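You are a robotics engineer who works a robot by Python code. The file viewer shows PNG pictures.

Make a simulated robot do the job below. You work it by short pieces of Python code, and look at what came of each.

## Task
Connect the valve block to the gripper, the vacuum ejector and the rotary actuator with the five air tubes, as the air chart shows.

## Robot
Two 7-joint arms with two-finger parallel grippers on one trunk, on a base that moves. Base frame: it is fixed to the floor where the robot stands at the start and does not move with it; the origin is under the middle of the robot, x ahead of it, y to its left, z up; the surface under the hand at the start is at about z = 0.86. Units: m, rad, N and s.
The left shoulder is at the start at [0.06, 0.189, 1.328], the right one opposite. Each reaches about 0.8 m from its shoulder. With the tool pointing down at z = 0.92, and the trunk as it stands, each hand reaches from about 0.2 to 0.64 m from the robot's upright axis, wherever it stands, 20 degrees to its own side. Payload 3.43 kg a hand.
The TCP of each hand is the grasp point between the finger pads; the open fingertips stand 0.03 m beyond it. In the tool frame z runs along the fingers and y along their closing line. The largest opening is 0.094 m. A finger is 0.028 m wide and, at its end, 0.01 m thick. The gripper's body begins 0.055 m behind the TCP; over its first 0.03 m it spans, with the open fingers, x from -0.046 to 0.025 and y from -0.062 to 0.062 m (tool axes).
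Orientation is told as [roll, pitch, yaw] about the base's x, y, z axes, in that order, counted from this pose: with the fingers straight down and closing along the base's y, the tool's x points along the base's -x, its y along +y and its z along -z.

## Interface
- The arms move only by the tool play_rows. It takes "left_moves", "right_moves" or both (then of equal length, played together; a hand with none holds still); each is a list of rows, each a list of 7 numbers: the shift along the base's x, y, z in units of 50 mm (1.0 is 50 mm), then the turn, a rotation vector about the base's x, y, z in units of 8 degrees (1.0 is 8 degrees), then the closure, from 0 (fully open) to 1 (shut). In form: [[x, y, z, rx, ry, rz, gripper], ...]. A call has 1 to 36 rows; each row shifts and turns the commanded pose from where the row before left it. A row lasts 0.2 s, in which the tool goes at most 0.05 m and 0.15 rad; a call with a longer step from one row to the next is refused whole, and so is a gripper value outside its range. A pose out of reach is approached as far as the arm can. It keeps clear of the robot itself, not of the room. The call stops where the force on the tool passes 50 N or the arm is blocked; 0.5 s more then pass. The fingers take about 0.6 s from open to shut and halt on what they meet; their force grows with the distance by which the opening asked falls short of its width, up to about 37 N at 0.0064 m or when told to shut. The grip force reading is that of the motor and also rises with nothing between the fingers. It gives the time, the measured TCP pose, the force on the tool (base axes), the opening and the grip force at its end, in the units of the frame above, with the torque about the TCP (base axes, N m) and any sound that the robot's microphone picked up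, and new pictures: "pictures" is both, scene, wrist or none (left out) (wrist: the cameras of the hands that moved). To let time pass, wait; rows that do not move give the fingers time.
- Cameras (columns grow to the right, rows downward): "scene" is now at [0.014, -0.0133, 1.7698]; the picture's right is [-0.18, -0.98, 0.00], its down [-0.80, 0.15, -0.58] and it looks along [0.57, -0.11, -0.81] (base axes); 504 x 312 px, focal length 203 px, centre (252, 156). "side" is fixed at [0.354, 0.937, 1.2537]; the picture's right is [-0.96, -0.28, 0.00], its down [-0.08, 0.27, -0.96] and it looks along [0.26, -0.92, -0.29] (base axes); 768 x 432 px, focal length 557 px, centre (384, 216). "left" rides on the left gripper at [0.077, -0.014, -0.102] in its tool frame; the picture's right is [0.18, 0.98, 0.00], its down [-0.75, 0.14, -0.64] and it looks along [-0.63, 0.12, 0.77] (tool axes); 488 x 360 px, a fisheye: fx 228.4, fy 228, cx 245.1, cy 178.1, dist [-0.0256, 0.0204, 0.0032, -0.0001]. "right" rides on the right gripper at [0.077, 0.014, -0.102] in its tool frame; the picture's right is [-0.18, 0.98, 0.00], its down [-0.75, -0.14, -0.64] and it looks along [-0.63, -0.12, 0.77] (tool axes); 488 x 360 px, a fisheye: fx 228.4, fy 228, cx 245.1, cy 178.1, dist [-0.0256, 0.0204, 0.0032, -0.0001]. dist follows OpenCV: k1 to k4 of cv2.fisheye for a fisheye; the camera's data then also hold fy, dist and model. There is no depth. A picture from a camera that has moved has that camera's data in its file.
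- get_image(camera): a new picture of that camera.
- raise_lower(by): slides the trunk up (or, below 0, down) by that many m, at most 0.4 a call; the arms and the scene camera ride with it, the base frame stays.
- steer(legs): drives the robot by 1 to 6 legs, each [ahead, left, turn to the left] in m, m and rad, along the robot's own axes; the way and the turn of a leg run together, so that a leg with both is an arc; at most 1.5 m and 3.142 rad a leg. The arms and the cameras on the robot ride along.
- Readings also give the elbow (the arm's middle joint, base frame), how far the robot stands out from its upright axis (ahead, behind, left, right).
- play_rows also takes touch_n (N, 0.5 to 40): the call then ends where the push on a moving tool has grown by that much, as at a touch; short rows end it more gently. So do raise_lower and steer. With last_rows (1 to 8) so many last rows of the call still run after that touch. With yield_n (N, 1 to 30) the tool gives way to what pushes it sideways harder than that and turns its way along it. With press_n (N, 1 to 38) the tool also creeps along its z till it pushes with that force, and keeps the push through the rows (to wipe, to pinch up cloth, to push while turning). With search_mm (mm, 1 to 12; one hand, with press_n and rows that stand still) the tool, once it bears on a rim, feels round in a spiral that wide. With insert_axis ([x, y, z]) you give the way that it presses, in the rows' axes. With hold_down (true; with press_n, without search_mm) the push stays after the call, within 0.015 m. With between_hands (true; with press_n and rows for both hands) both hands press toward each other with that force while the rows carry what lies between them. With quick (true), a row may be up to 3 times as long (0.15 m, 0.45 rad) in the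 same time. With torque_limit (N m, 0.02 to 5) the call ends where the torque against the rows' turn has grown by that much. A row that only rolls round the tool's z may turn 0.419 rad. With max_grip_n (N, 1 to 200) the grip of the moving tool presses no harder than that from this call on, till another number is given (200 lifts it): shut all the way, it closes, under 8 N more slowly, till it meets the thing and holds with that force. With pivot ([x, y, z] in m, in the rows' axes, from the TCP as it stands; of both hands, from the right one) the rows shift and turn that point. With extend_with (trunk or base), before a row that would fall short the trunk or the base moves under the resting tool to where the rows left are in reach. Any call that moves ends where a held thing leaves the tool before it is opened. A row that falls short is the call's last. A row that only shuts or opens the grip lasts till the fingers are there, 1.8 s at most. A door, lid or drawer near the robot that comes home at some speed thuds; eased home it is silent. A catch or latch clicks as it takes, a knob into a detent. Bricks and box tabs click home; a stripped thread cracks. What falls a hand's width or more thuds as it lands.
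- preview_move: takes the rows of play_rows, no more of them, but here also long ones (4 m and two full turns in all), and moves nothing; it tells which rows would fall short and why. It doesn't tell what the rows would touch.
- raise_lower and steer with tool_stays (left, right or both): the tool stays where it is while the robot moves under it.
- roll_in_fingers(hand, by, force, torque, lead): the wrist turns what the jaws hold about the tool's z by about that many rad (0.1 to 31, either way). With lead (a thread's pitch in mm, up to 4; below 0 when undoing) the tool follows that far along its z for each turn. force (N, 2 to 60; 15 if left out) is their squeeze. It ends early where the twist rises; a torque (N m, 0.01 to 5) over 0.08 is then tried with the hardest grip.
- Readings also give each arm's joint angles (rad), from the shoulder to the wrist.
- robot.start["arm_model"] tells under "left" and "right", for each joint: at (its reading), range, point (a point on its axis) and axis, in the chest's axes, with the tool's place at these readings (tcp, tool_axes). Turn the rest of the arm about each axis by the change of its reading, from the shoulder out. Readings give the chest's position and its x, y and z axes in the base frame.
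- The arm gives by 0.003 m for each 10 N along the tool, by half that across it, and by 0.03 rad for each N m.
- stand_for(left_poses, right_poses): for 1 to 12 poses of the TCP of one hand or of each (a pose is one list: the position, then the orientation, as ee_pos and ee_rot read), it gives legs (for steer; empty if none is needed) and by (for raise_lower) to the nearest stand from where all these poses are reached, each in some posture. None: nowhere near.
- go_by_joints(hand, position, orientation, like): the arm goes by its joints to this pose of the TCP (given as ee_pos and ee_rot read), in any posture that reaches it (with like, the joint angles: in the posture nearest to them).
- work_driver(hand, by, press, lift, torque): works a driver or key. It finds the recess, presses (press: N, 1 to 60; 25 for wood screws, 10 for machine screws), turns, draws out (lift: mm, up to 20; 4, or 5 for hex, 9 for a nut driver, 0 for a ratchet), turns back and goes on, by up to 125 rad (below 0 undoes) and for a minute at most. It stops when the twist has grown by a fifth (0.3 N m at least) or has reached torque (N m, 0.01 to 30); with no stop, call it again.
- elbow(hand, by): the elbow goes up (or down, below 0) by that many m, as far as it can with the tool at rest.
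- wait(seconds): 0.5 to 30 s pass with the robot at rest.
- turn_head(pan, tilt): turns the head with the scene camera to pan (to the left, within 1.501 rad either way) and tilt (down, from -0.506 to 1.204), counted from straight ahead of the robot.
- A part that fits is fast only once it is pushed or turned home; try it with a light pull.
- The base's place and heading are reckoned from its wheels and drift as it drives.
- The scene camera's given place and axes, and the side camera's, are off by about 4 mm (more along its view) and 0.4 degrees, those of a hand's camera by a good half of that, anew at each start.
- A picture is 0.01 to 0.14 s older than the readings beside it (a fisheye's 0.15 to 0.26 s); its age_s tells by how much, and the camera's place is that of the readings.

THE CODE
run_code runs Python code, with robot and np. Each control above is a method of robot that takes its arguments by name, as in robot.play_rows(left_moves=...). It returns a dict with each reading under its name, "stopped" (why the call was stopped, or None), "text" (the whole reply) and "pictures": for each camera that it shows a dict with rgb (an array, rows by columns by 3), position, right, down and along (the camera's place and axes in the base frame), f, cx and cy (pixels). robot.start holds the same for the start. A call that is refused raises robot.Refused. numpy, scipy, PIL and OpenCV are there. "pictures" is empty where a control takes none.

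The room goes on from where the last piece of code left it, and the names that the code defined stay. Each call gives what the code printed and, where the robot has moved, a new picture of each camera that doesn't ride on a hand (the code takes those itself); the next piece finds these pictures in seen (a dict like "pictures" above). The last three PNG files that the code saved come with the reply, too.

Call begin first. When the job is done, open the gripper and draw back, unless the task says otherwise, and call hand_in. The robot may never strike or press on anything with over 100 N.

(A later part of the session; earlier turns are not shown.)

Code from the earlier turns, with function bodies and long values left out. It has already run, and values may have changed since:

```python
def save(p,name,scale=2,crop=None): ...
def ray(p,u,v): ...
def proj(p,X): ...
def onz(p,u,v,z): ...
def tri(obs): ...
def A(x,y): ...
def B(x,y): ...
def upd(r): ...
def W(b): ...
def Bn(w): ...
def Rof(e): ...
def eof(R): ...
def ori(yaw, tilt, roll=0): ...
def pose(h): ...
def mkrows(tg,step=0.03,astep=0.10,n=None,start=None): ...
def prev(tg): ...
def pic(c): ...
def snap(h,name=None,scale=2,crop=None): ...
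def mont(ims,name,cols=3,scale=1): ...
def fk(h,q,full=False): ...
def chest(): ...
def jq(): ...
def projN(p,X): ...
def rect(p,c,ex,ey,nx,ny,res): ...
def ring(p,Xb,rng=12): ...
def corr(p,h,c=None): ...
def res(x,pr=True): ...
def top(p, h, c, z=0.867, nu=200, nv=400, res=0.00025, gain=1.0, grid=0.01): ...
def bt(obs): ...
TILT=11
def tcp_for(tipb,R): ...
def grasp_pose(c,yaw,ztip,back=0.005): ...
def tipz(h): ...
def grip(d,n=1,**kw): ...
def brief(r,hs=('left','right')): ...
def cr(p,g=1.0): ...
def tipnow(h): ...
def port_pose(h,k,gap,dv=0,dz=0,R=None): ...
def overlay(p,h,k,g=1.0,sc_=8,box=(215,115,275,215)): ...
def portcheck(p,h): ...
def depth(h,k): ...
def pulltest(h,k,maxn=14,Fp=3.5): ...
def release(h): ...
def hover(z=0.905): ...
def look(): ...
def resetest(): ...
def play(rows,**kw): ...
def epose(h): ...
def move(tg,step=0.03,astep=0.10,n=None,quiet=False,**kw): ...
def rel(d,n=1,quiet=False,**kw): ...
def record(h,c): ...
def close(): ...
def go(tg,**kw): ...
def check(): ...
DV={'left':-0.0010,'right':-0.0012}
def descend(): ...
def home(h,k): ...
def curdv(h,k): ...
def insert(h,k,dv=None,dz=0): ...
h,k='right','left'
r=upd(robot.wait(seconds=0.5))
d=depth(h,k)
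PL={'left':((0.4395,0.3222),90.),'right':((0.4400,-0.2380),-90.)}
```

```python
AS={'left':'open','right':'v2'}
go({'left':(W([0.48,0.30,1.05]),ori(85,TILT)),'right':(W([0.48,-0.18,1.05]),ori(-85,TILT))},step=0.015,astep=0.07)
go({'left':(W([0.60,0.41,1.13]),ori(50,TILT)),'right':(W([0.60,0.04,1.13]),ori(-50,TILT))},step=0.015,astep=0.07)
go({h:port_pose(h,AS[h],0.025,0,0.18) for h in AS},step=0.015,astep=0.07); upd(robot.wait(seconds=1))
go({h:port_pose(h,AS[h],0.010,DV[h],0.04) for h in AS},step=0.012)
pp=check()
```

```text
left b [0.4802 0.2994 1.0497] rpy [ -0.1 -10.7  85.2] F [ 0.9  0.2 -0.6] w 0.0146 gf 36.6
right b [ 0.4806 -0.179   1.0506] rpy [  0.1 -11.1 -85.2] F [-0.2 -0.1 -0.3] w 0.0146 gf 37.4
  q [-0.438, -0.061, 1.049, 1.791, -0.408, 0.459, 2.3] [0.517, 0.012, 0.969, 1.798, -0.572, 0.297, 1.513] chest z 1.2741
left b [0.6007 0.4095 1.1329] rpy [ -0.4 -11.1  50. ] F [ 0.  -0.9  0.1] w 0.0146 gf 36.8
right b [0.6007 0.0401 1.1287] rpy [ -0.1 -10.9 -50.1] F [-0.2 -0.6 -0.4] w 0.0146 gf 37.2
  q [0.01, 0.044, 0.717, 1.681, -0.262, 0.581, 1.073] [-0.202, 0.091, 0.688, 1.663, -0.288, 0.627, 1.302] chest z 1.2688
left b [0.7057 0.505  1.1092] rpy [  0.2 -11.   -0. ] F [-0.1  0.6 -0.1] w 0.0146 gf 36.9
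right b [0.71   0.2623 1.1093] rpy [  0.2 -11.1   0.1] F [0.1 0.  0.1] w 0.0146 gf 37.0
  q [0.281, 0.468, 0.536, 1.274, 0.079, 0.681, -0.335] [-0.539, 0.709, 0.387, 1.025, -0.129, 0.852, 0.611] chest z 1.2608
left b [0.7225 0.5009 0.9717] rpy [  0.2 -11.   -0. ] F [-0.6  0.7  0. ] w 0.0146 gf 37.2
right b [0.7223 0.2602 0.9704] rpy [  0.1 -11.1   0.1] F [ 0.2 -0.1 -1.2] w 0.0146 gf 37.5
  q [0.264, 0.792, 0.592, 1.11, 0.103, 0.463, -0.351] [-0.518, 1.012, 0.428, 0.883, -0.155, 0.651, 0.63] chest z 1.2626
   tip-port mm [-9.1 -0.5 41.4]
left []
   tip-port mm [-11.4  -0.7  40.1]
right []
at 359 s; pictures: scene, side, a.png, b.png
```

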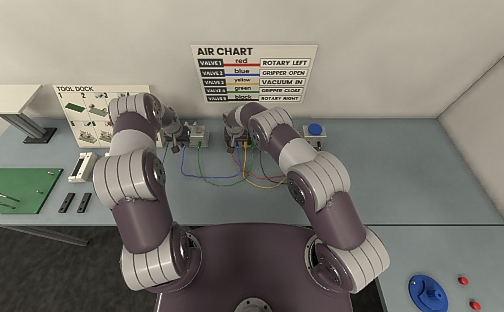

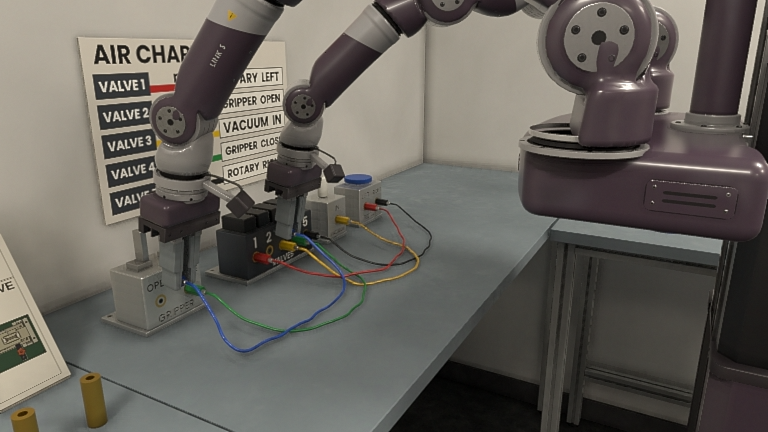

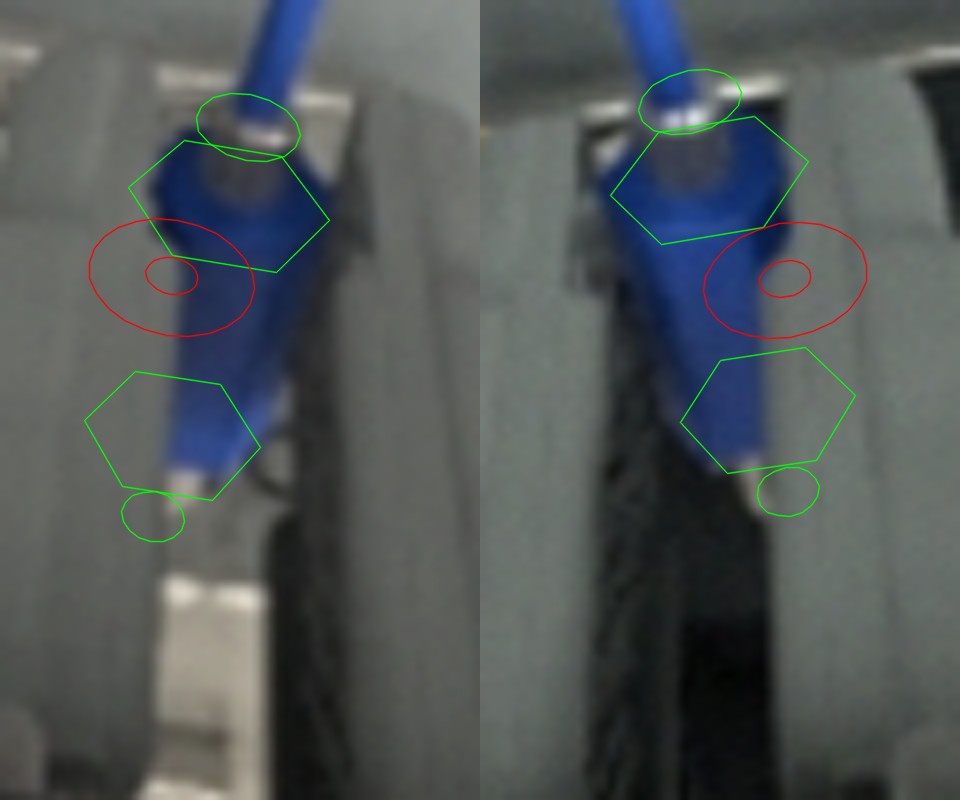

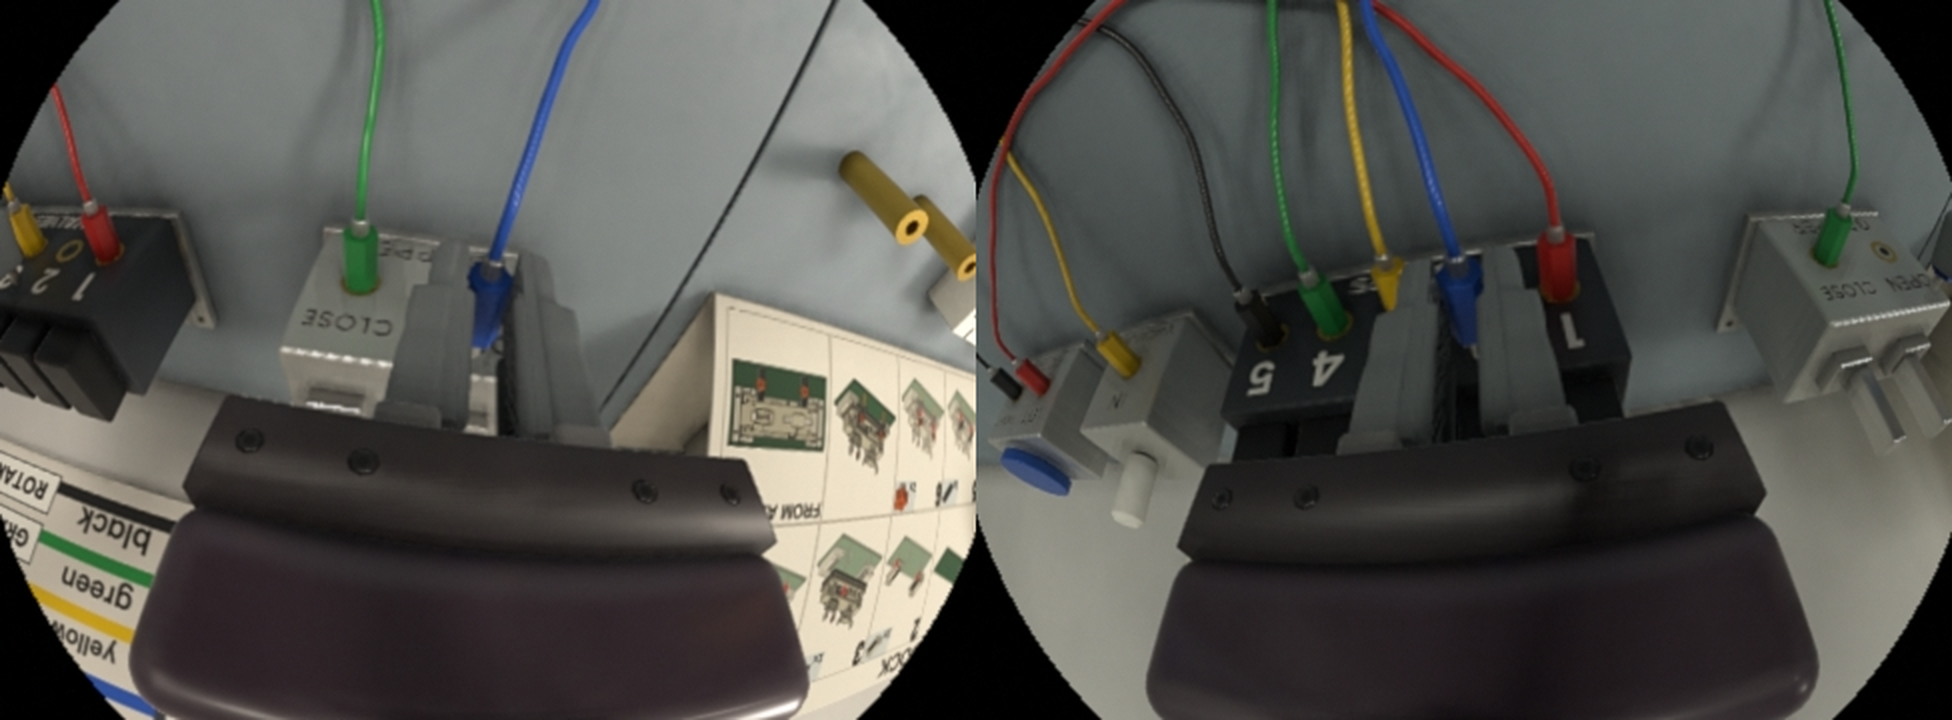

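```python
go({h:port_pose(h,AS[h],0.010,DV[h],0.0) for h in AS},step=0.005,touch_n=5)
pp=check()
```

```text
left b [0.723  0.5019 0.9296] rpy [  0.2 -11.   -0. ] F [-0.6  0.3 -0.1] w 0.0146 gf 36.7
right b [0.724  0.2592 0.932 ] rpy [ -0.1 -11.1   0.2] F [-0.   0.9  0. ] w 0.0146 gf 37.1
  q [0.265, 0.906, 0.595, 1.044, 0.115, 0.414, -0.365] [-0.52, 1.131, 0.408, 0.81, -0.162, 0.627, 0.639] chest z 1.2627
   tip-port mm [-9.   0.4 -1. ]
left []
   tip-port mm [-10.   -1.9   1.9]
right []
at 362 s; pictures: scene, side, a.png, b.png
```

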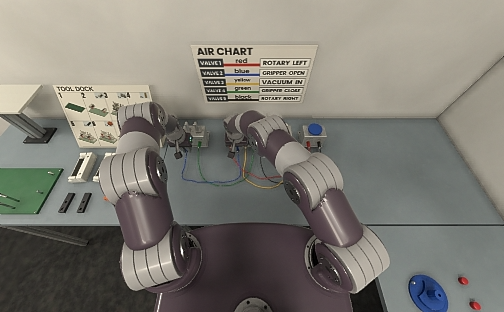

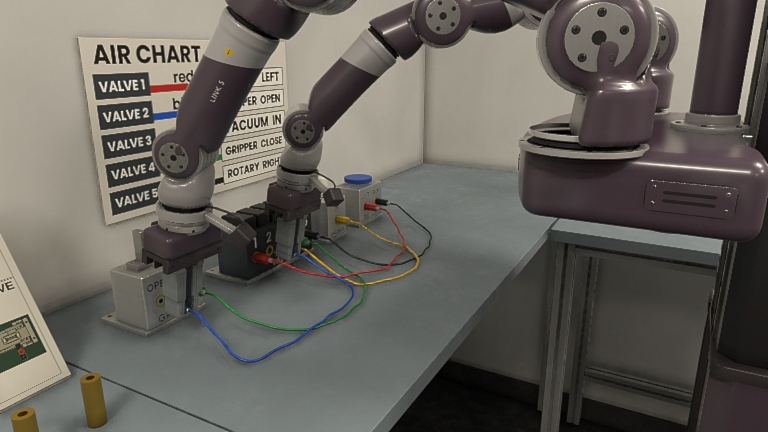

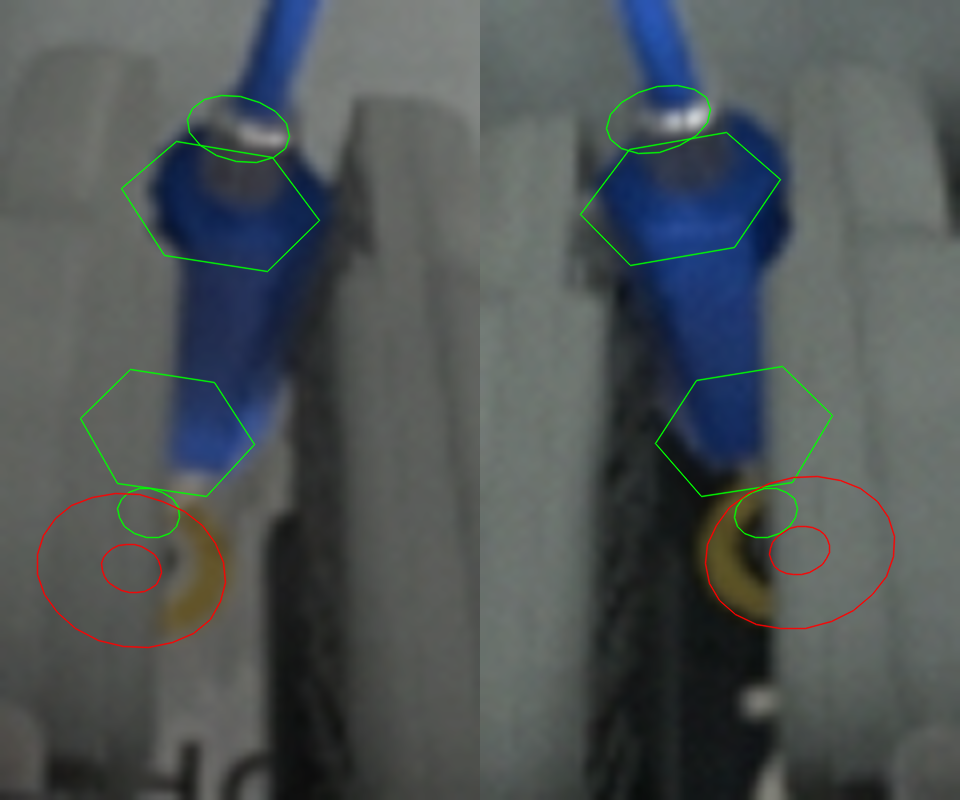

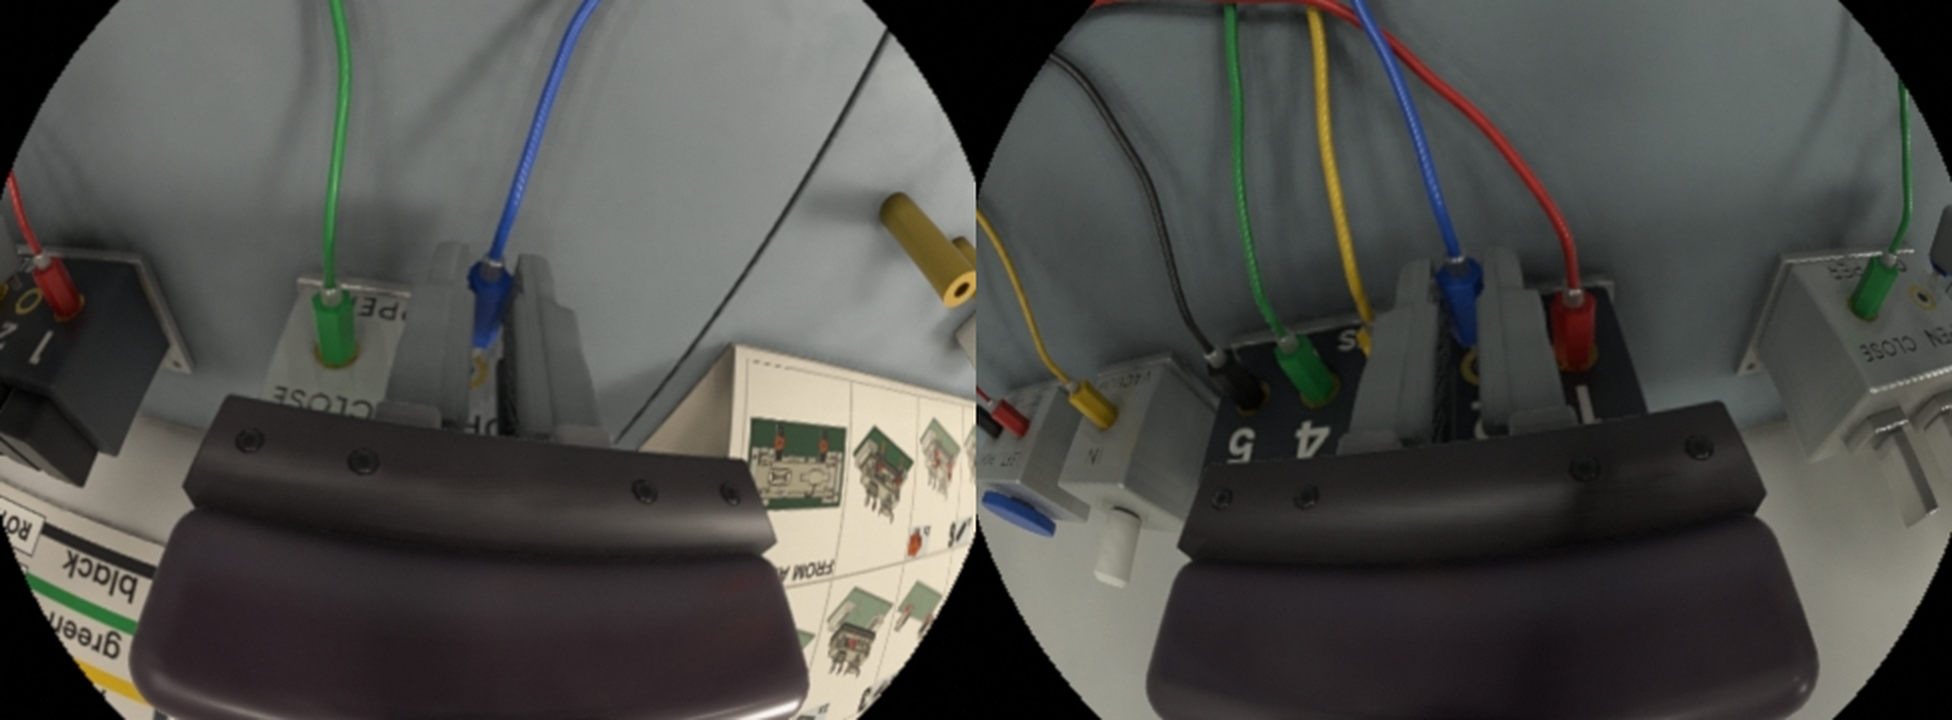

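```python
cor={'left':-0.001,'right':0.0}
for h in AS:
    dv=curdv(h,AS[h])+cor[h]; print('dv',dv)
    ok=insert(h,AS[h],dv,0.0004); print(h,AS[h],ok)
    if not ok: break
    release(h)
save(pic('side'),'b.png',4,(110,170,440,370))
```

```text
dv -0.0015000833724715381
left b [0.7263 0.5015 0.9297] rpy [ -0.1 -11.3  -0.4] F [ 0.2 -0.3  0.5] w 0.0146 gf 37.1
   tip-port mm [-5.2 -0.4 -0.3]
left b [0.7343 0.5002 0.9295] rpy [  0.2 -10.9   0. ] F [-3.9  4.4  2.4] w 0.0146 gf 37.6
left b [0.7343 0.5001 0.9295] rpy [  0.2 -10.9   0. ] F [-4.   3.8  2.2] w 0.0146 gf 37.4
   tip-port mm [ 2.7 -1.3 -0.7]
left b [0.7439 0.5013 0.9313] rpy [ -0.2 -10.3  -0.3] F [-9.6 -1.3  1. ] w 0.0146 gf 36.8
   | ['heard: snap']
left b [0.7439 0.5013 0.9313] rpy [ -0.2 -10.3  -0.3] F [-12.7  -1.2   1.8] w 0.0146 gf 37.0
   tip-port mm [11.9 -0.5  0.7]
  pull F [-9.4  1.2  0. ] depth 11.9 []
  pull F [-5.  -1.5 -0.9] depth 11.9 []
  pull F [-2.6 -0.4 -1.2] depth 11.9 []
  pull F [-0.7 -2.4 -2.2] depth 11.9 []
  pull F [ 2.3 -0.9 -2.4] depth 11.8 []
  pull F [ 4.1 -0.6 -2.6] depth 11.9 []
left open True
left b [0.7436 0.5011 0.931 ] rpy [  0.2 -10.8  -0.3] F [-1.7  0.1 -0.4] w 0.0146 gf 37.2
left b [0.7443 0.5011 0.9304] rpy [  0.2 -11.2  -0.3] F [-0.6  0.1 -0.6] w 0.0216 gf 0.1
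left b [0.7351 0.5017 0.9615] rpy [  0.2 -11.3  -0.3] F [ 0.6  0.4 -0.2] w 0.0216 gf 0.0
left b [0.7053 0.5011 1.0014] rpy [  0.2 -11.3  -0.3] F [ 1.   0.5 -0.5] w 0.0216 gf 0.0
dv -0.001407436060962386
right b [0.7287 0.2599 0.9316] rpy [ -0.1 -10.9  -0.2] F [-0.5 -0.3  0. ] w 0.0146 gf 37.3
   tip-port mm [-5.3 -1.3  1.2]
right b [0.7366 0.2603 0.9311] rpy [  0.1 -10.5  -0. ] F [-3.1  3.6 -1.7] w 0.0146 gf 36.9
right b [0.7367 0.2602 0.9311] rpy [  0.1 -10.7  -0. ] F [-2.9  3.  -1.6] w 0.0146 gf 37.2
   tip-port mm [ 2.6 -0.8  0.5]
right b [0.7459 0.262  0.932 ] rpy [ -0.2 -10.3  -0.3] F [-9.6 -1.   2.4] w 0.0146 gf 37.1
   | ['heard: snap']
right b [0.7459 0.262  0.932 ] rpy [ -0.2 -10.4  -0.3] F [-10.8  -1.3   2.8] w 0.0146 gf 36.8
   tip-port mm [11.7  0.6  1.3]
  pull F [-5.7 -0.9  1.7] depth 11.8 []
  pull F [-3.3 -1.5  0.6] depth 11.7 []
  pull F [-0.8 -2.4  0.8] depth 11.8 []
  pull F [ 1.8 -1.1 -0.6] depth 11.8 []
  pull F [ 4.  -0.9 -0.5] depth 11.8 []
right v2 True
right b [0.7457 0.2618 0.9317] rpy [ -0.2 -10.9  -0.4] F [-1.6 -0.1  1.7] w 0.0146 gf 37.3
right b [0.7472 0.2615 0.9304] rpy [ -0.2 -10.8  -0.4] F [-0.5 -0.2  0.2] w 0.0217 gf 0.0
right b [0.7399 0.261  0.9603] rpy [ -0.2 -10.9  -0.3] F [0.  0.3 0.7] w 0.0217 gf 0.1
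right b [0.7099 0.262  1.0023] rpy [ -0.1 -11.2  -0.3] F [0.8 0.3 1.3] w 0.0217 gf 0.0
at 392 s; pictures: scene, side, b.png
```

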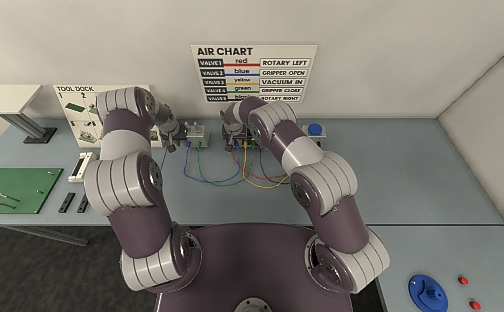

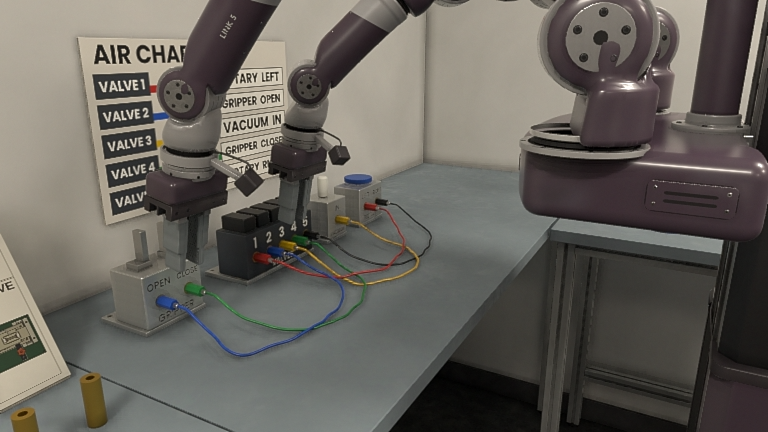

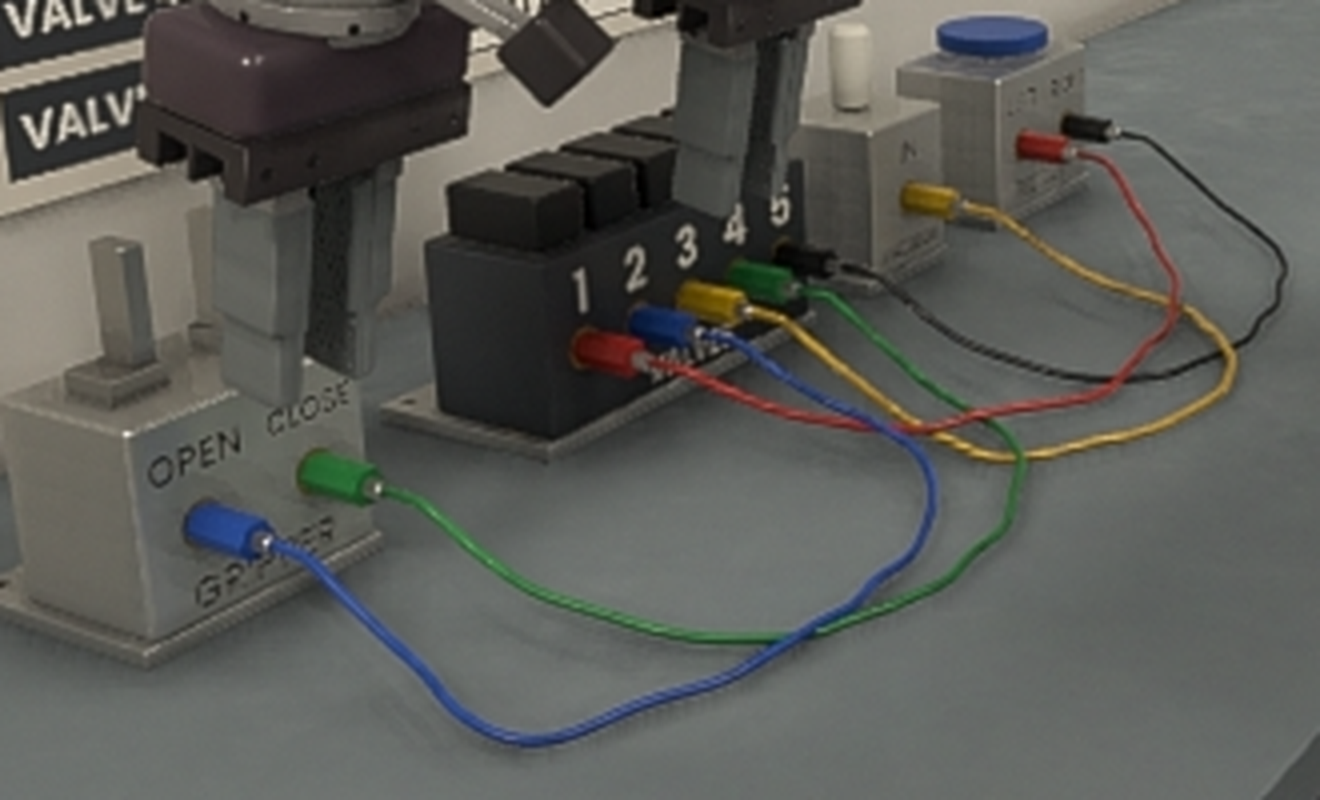

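```python
rel({'left':[-0.01,0,0.03],'right':[-0.01,0,0.03]},2)
GR={'left':0.,'right':0.}
go({'left':(W([0.71,0.476,1.02]),ori(0,5)),'right':(W([0.71,0.225,1.02]),ori(0,5))}); upd(robot.wait(seconds=0.7))
a1,a2=snap('left'),snap('right')
go({'left':(W([0.66,0.48,1.10]),ori(0,0)),'right':(W([0.71,-0.10,1.03]),ori(0,5))}); upd(robot.wait(seconds=0.5))
a3=snap('right')
go({'right':(W([0.71,0.04,1.03]),ori(0,5))}); upd(robot.wait(seconds=0.5)); a4=snap('right')
mont([top(a,h,(0.755,v),z=0.9045,nu=240,nv=560,res=0.0004,gain=g_,grid=0.02) for a,h,v,g_ in((a1,'left',0.476,1.1),(a2,'right',0.225,1.6),(a4,'right',0.04,1.6),(a3,'right',-0.10,1.6))],'a.png',2,1.7)
go({'left':(W([0.56,0.56,1.16]),ori(0,0)),'right':(W([0.56,-0.20,1.16]),ori(0,0))})
r=upd(robot.wait(seconds=3)); brief(r)
save(pic('side'),'b.png',3,(70,25,450,380)); save(pic('scene'),'c.png',5,(120,35,370,215))
```

```text
left b [0.6967 0.5011 1.0334] rpy [  0.2 -11.3  -0.3] F [ 0.8 -0.4  0. ] w 0.0216 gf 0.1
right b [0.7007 0.2633 1.0306] rpy [ -0.1 -11.   -0.2] F [0.9 0.6 0.7] w 0.0217 gf 0.0
left b [0.7112 0.4763 1.0223] rpy [ 0.1 -4.7  0.1] F [-0.1 -0.1  0.6] w 0.094 gf 0.1
right b [0.7099 0.2242 1.0201] rpy [-0.3 -5.   0.2] F [-0.5 -0.2  0. ] w 0.0938 gf 0.0
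  q [0.208, 0.696, 0.539, 1.166, 0.028, 0.658, -0.225] [-0.454, 0.862, 0.426, 0.998, -0.063, 0.777, 0.492] chest z 1.262
left b [0.6582 0.4784 1.0979] rpy [-0.3 -0.2  0.1] F [-0.3  0.4  0.4] w 0.094 gf 0.1
right b [ 0.7106 -0.0991  1.0286] rpy [ 0.3 -5.  -0.3] F [ 0.3 -1.2  0.3] w 0.0938 gf 0.2
  q [0.237, 0.435, 0.538, 1.363, 0.007, 0.803, -0.237] [0.213, 0.688, 0.518, 1.189, 0.038, 0.66, -0.241] chest z 1.2612
right b [0.7095 0.0413 1.031 ] rpy [ 0.  -5.   0.2] F [ 0.1 -0.8 -0.1] w 0.0938 gf 0.0
  q [0.237, 0.436, 0.536, 1.361, 0.007, 0.805, -0.237] [-0.089, 0.648, 0.538, 1.236, -0.01, 0.632, 0.093] chest z 1.2613
left b [0.5578 0.5617 1.1599] rpy [ 0.  -0.1 -0.2] F [ 0.7  0.3 -1. ] w 0.094 gf 0.0
right b [ 0.5593 -0.202   1.1603] rpy [-0.2  0.  -0.1] F [ 0.2 -0.7  0.2] w 0.0938 gf 0.1
  q [0.511, 0.134, 0.553, 1.609, 0.002, 0.841, -0.515] [0.552, 0.185, 0.518, 1.587, -0.002, 0.85, -0.552] chest z 1.2615
left b [0.5573 0.5616 1.16  ] rpy [ 0.  -0.1 -0.2] F [-0.  -0.1 -0. ] w 0.094 gf 0.1
right b [ 0.5589 -0.202   1.1605] rpy [-0.2  0.  -0.1] F [-0.   0.1 -0.1] w 0.0938 gf 0.1
at 406 s; pictures: scene, side, a.png, b.png, c.png
```

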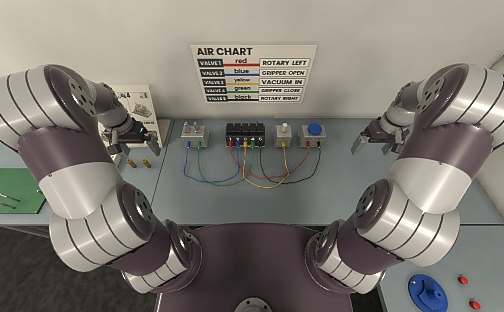

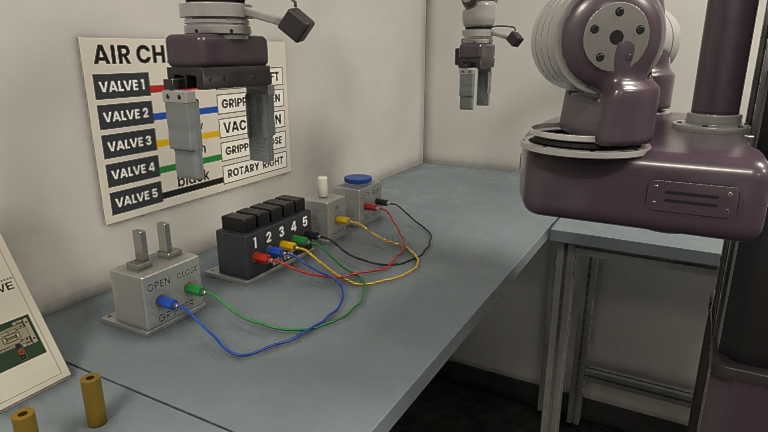

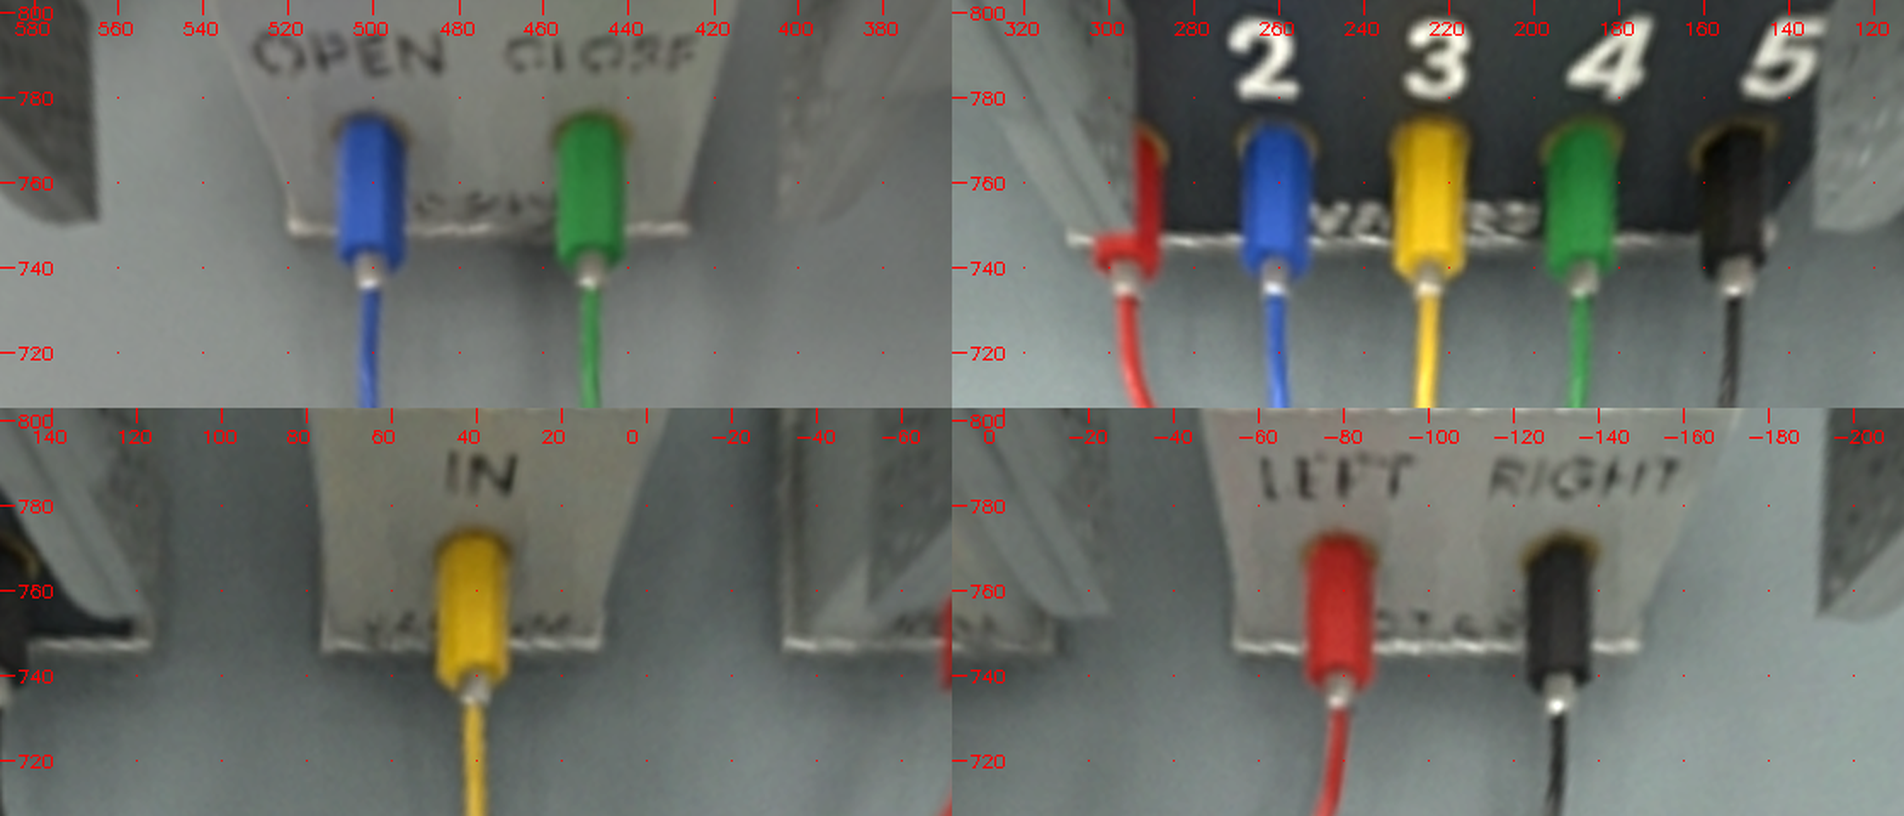

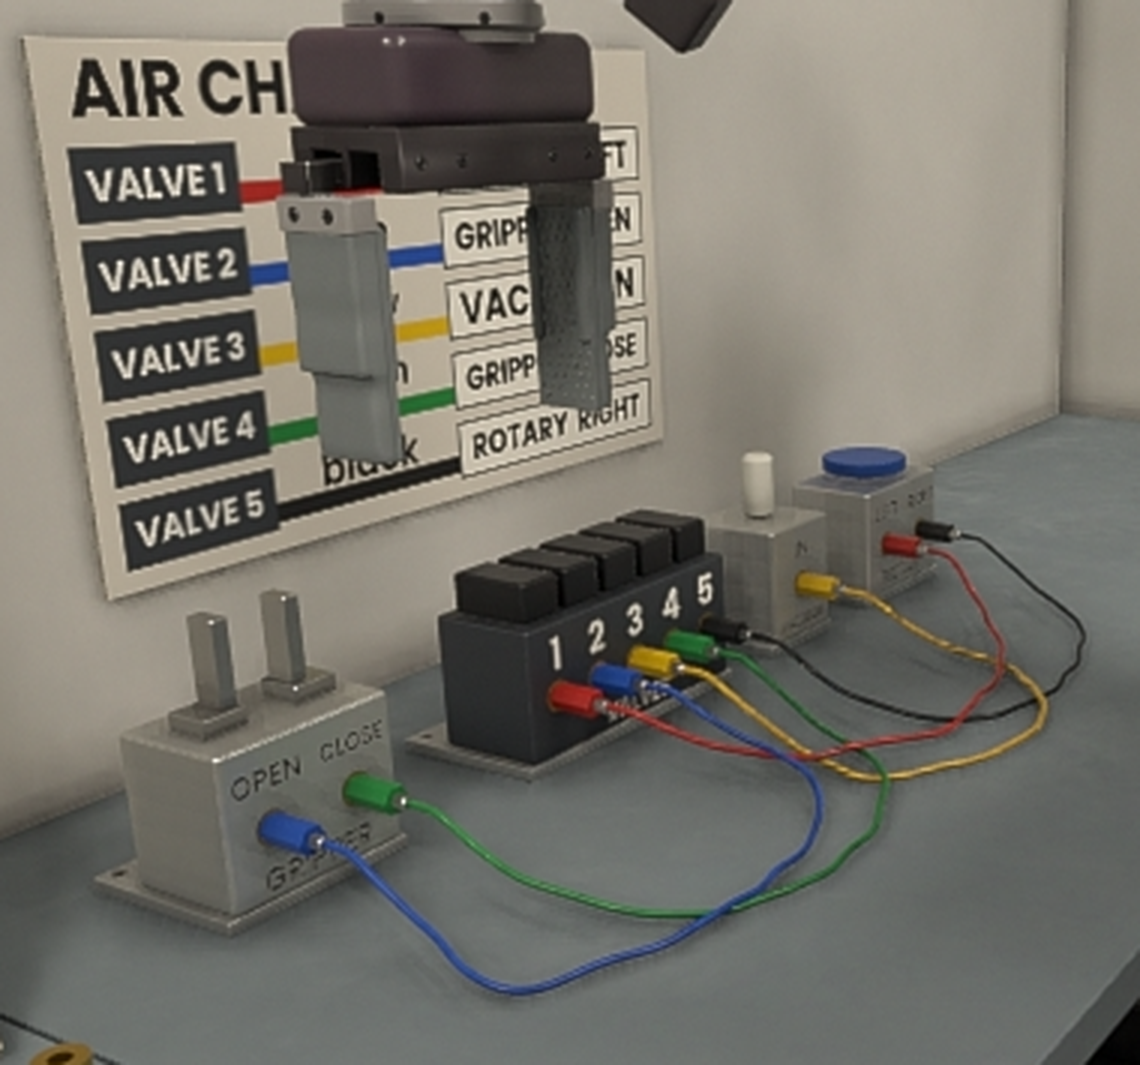

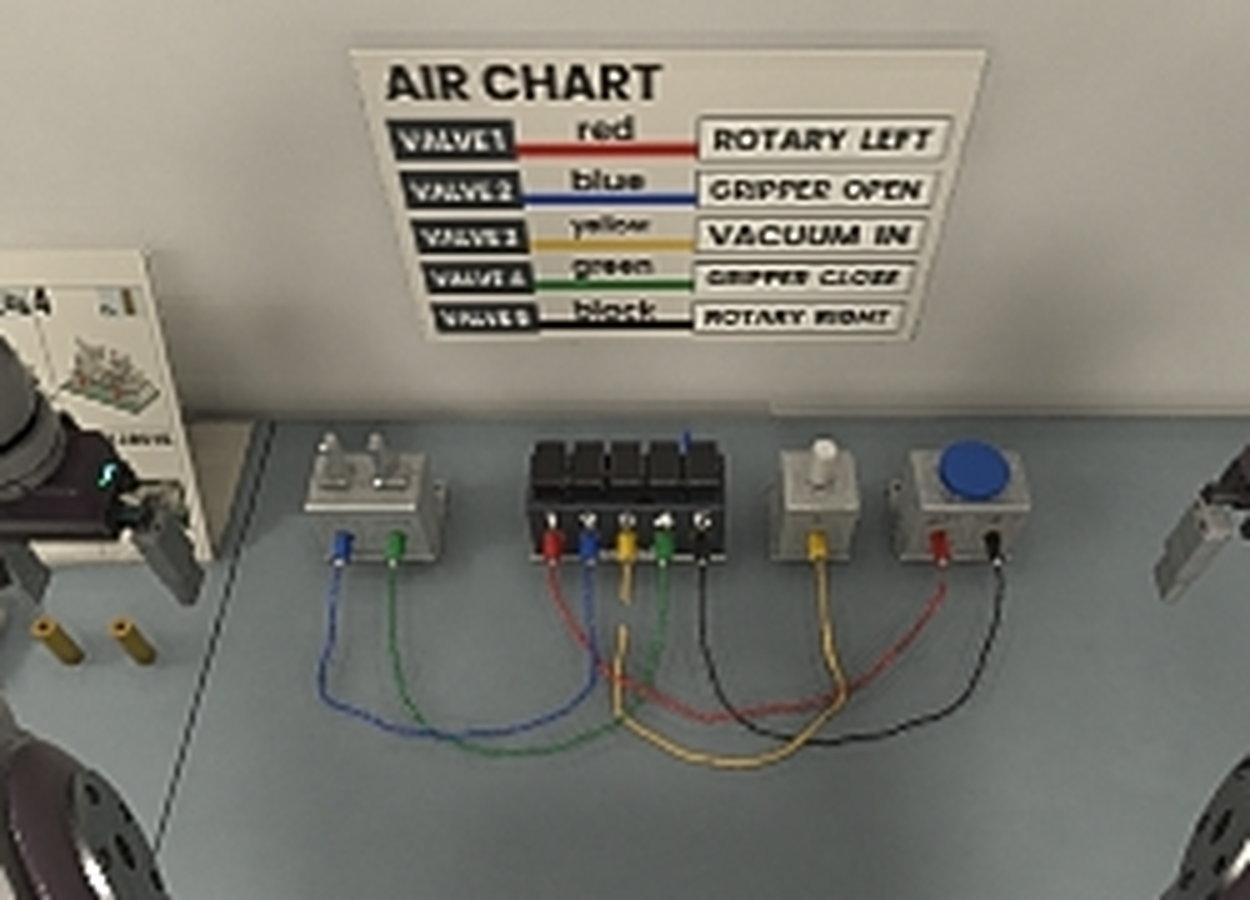

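Request:
hand_in()

```text
Handed in.
```

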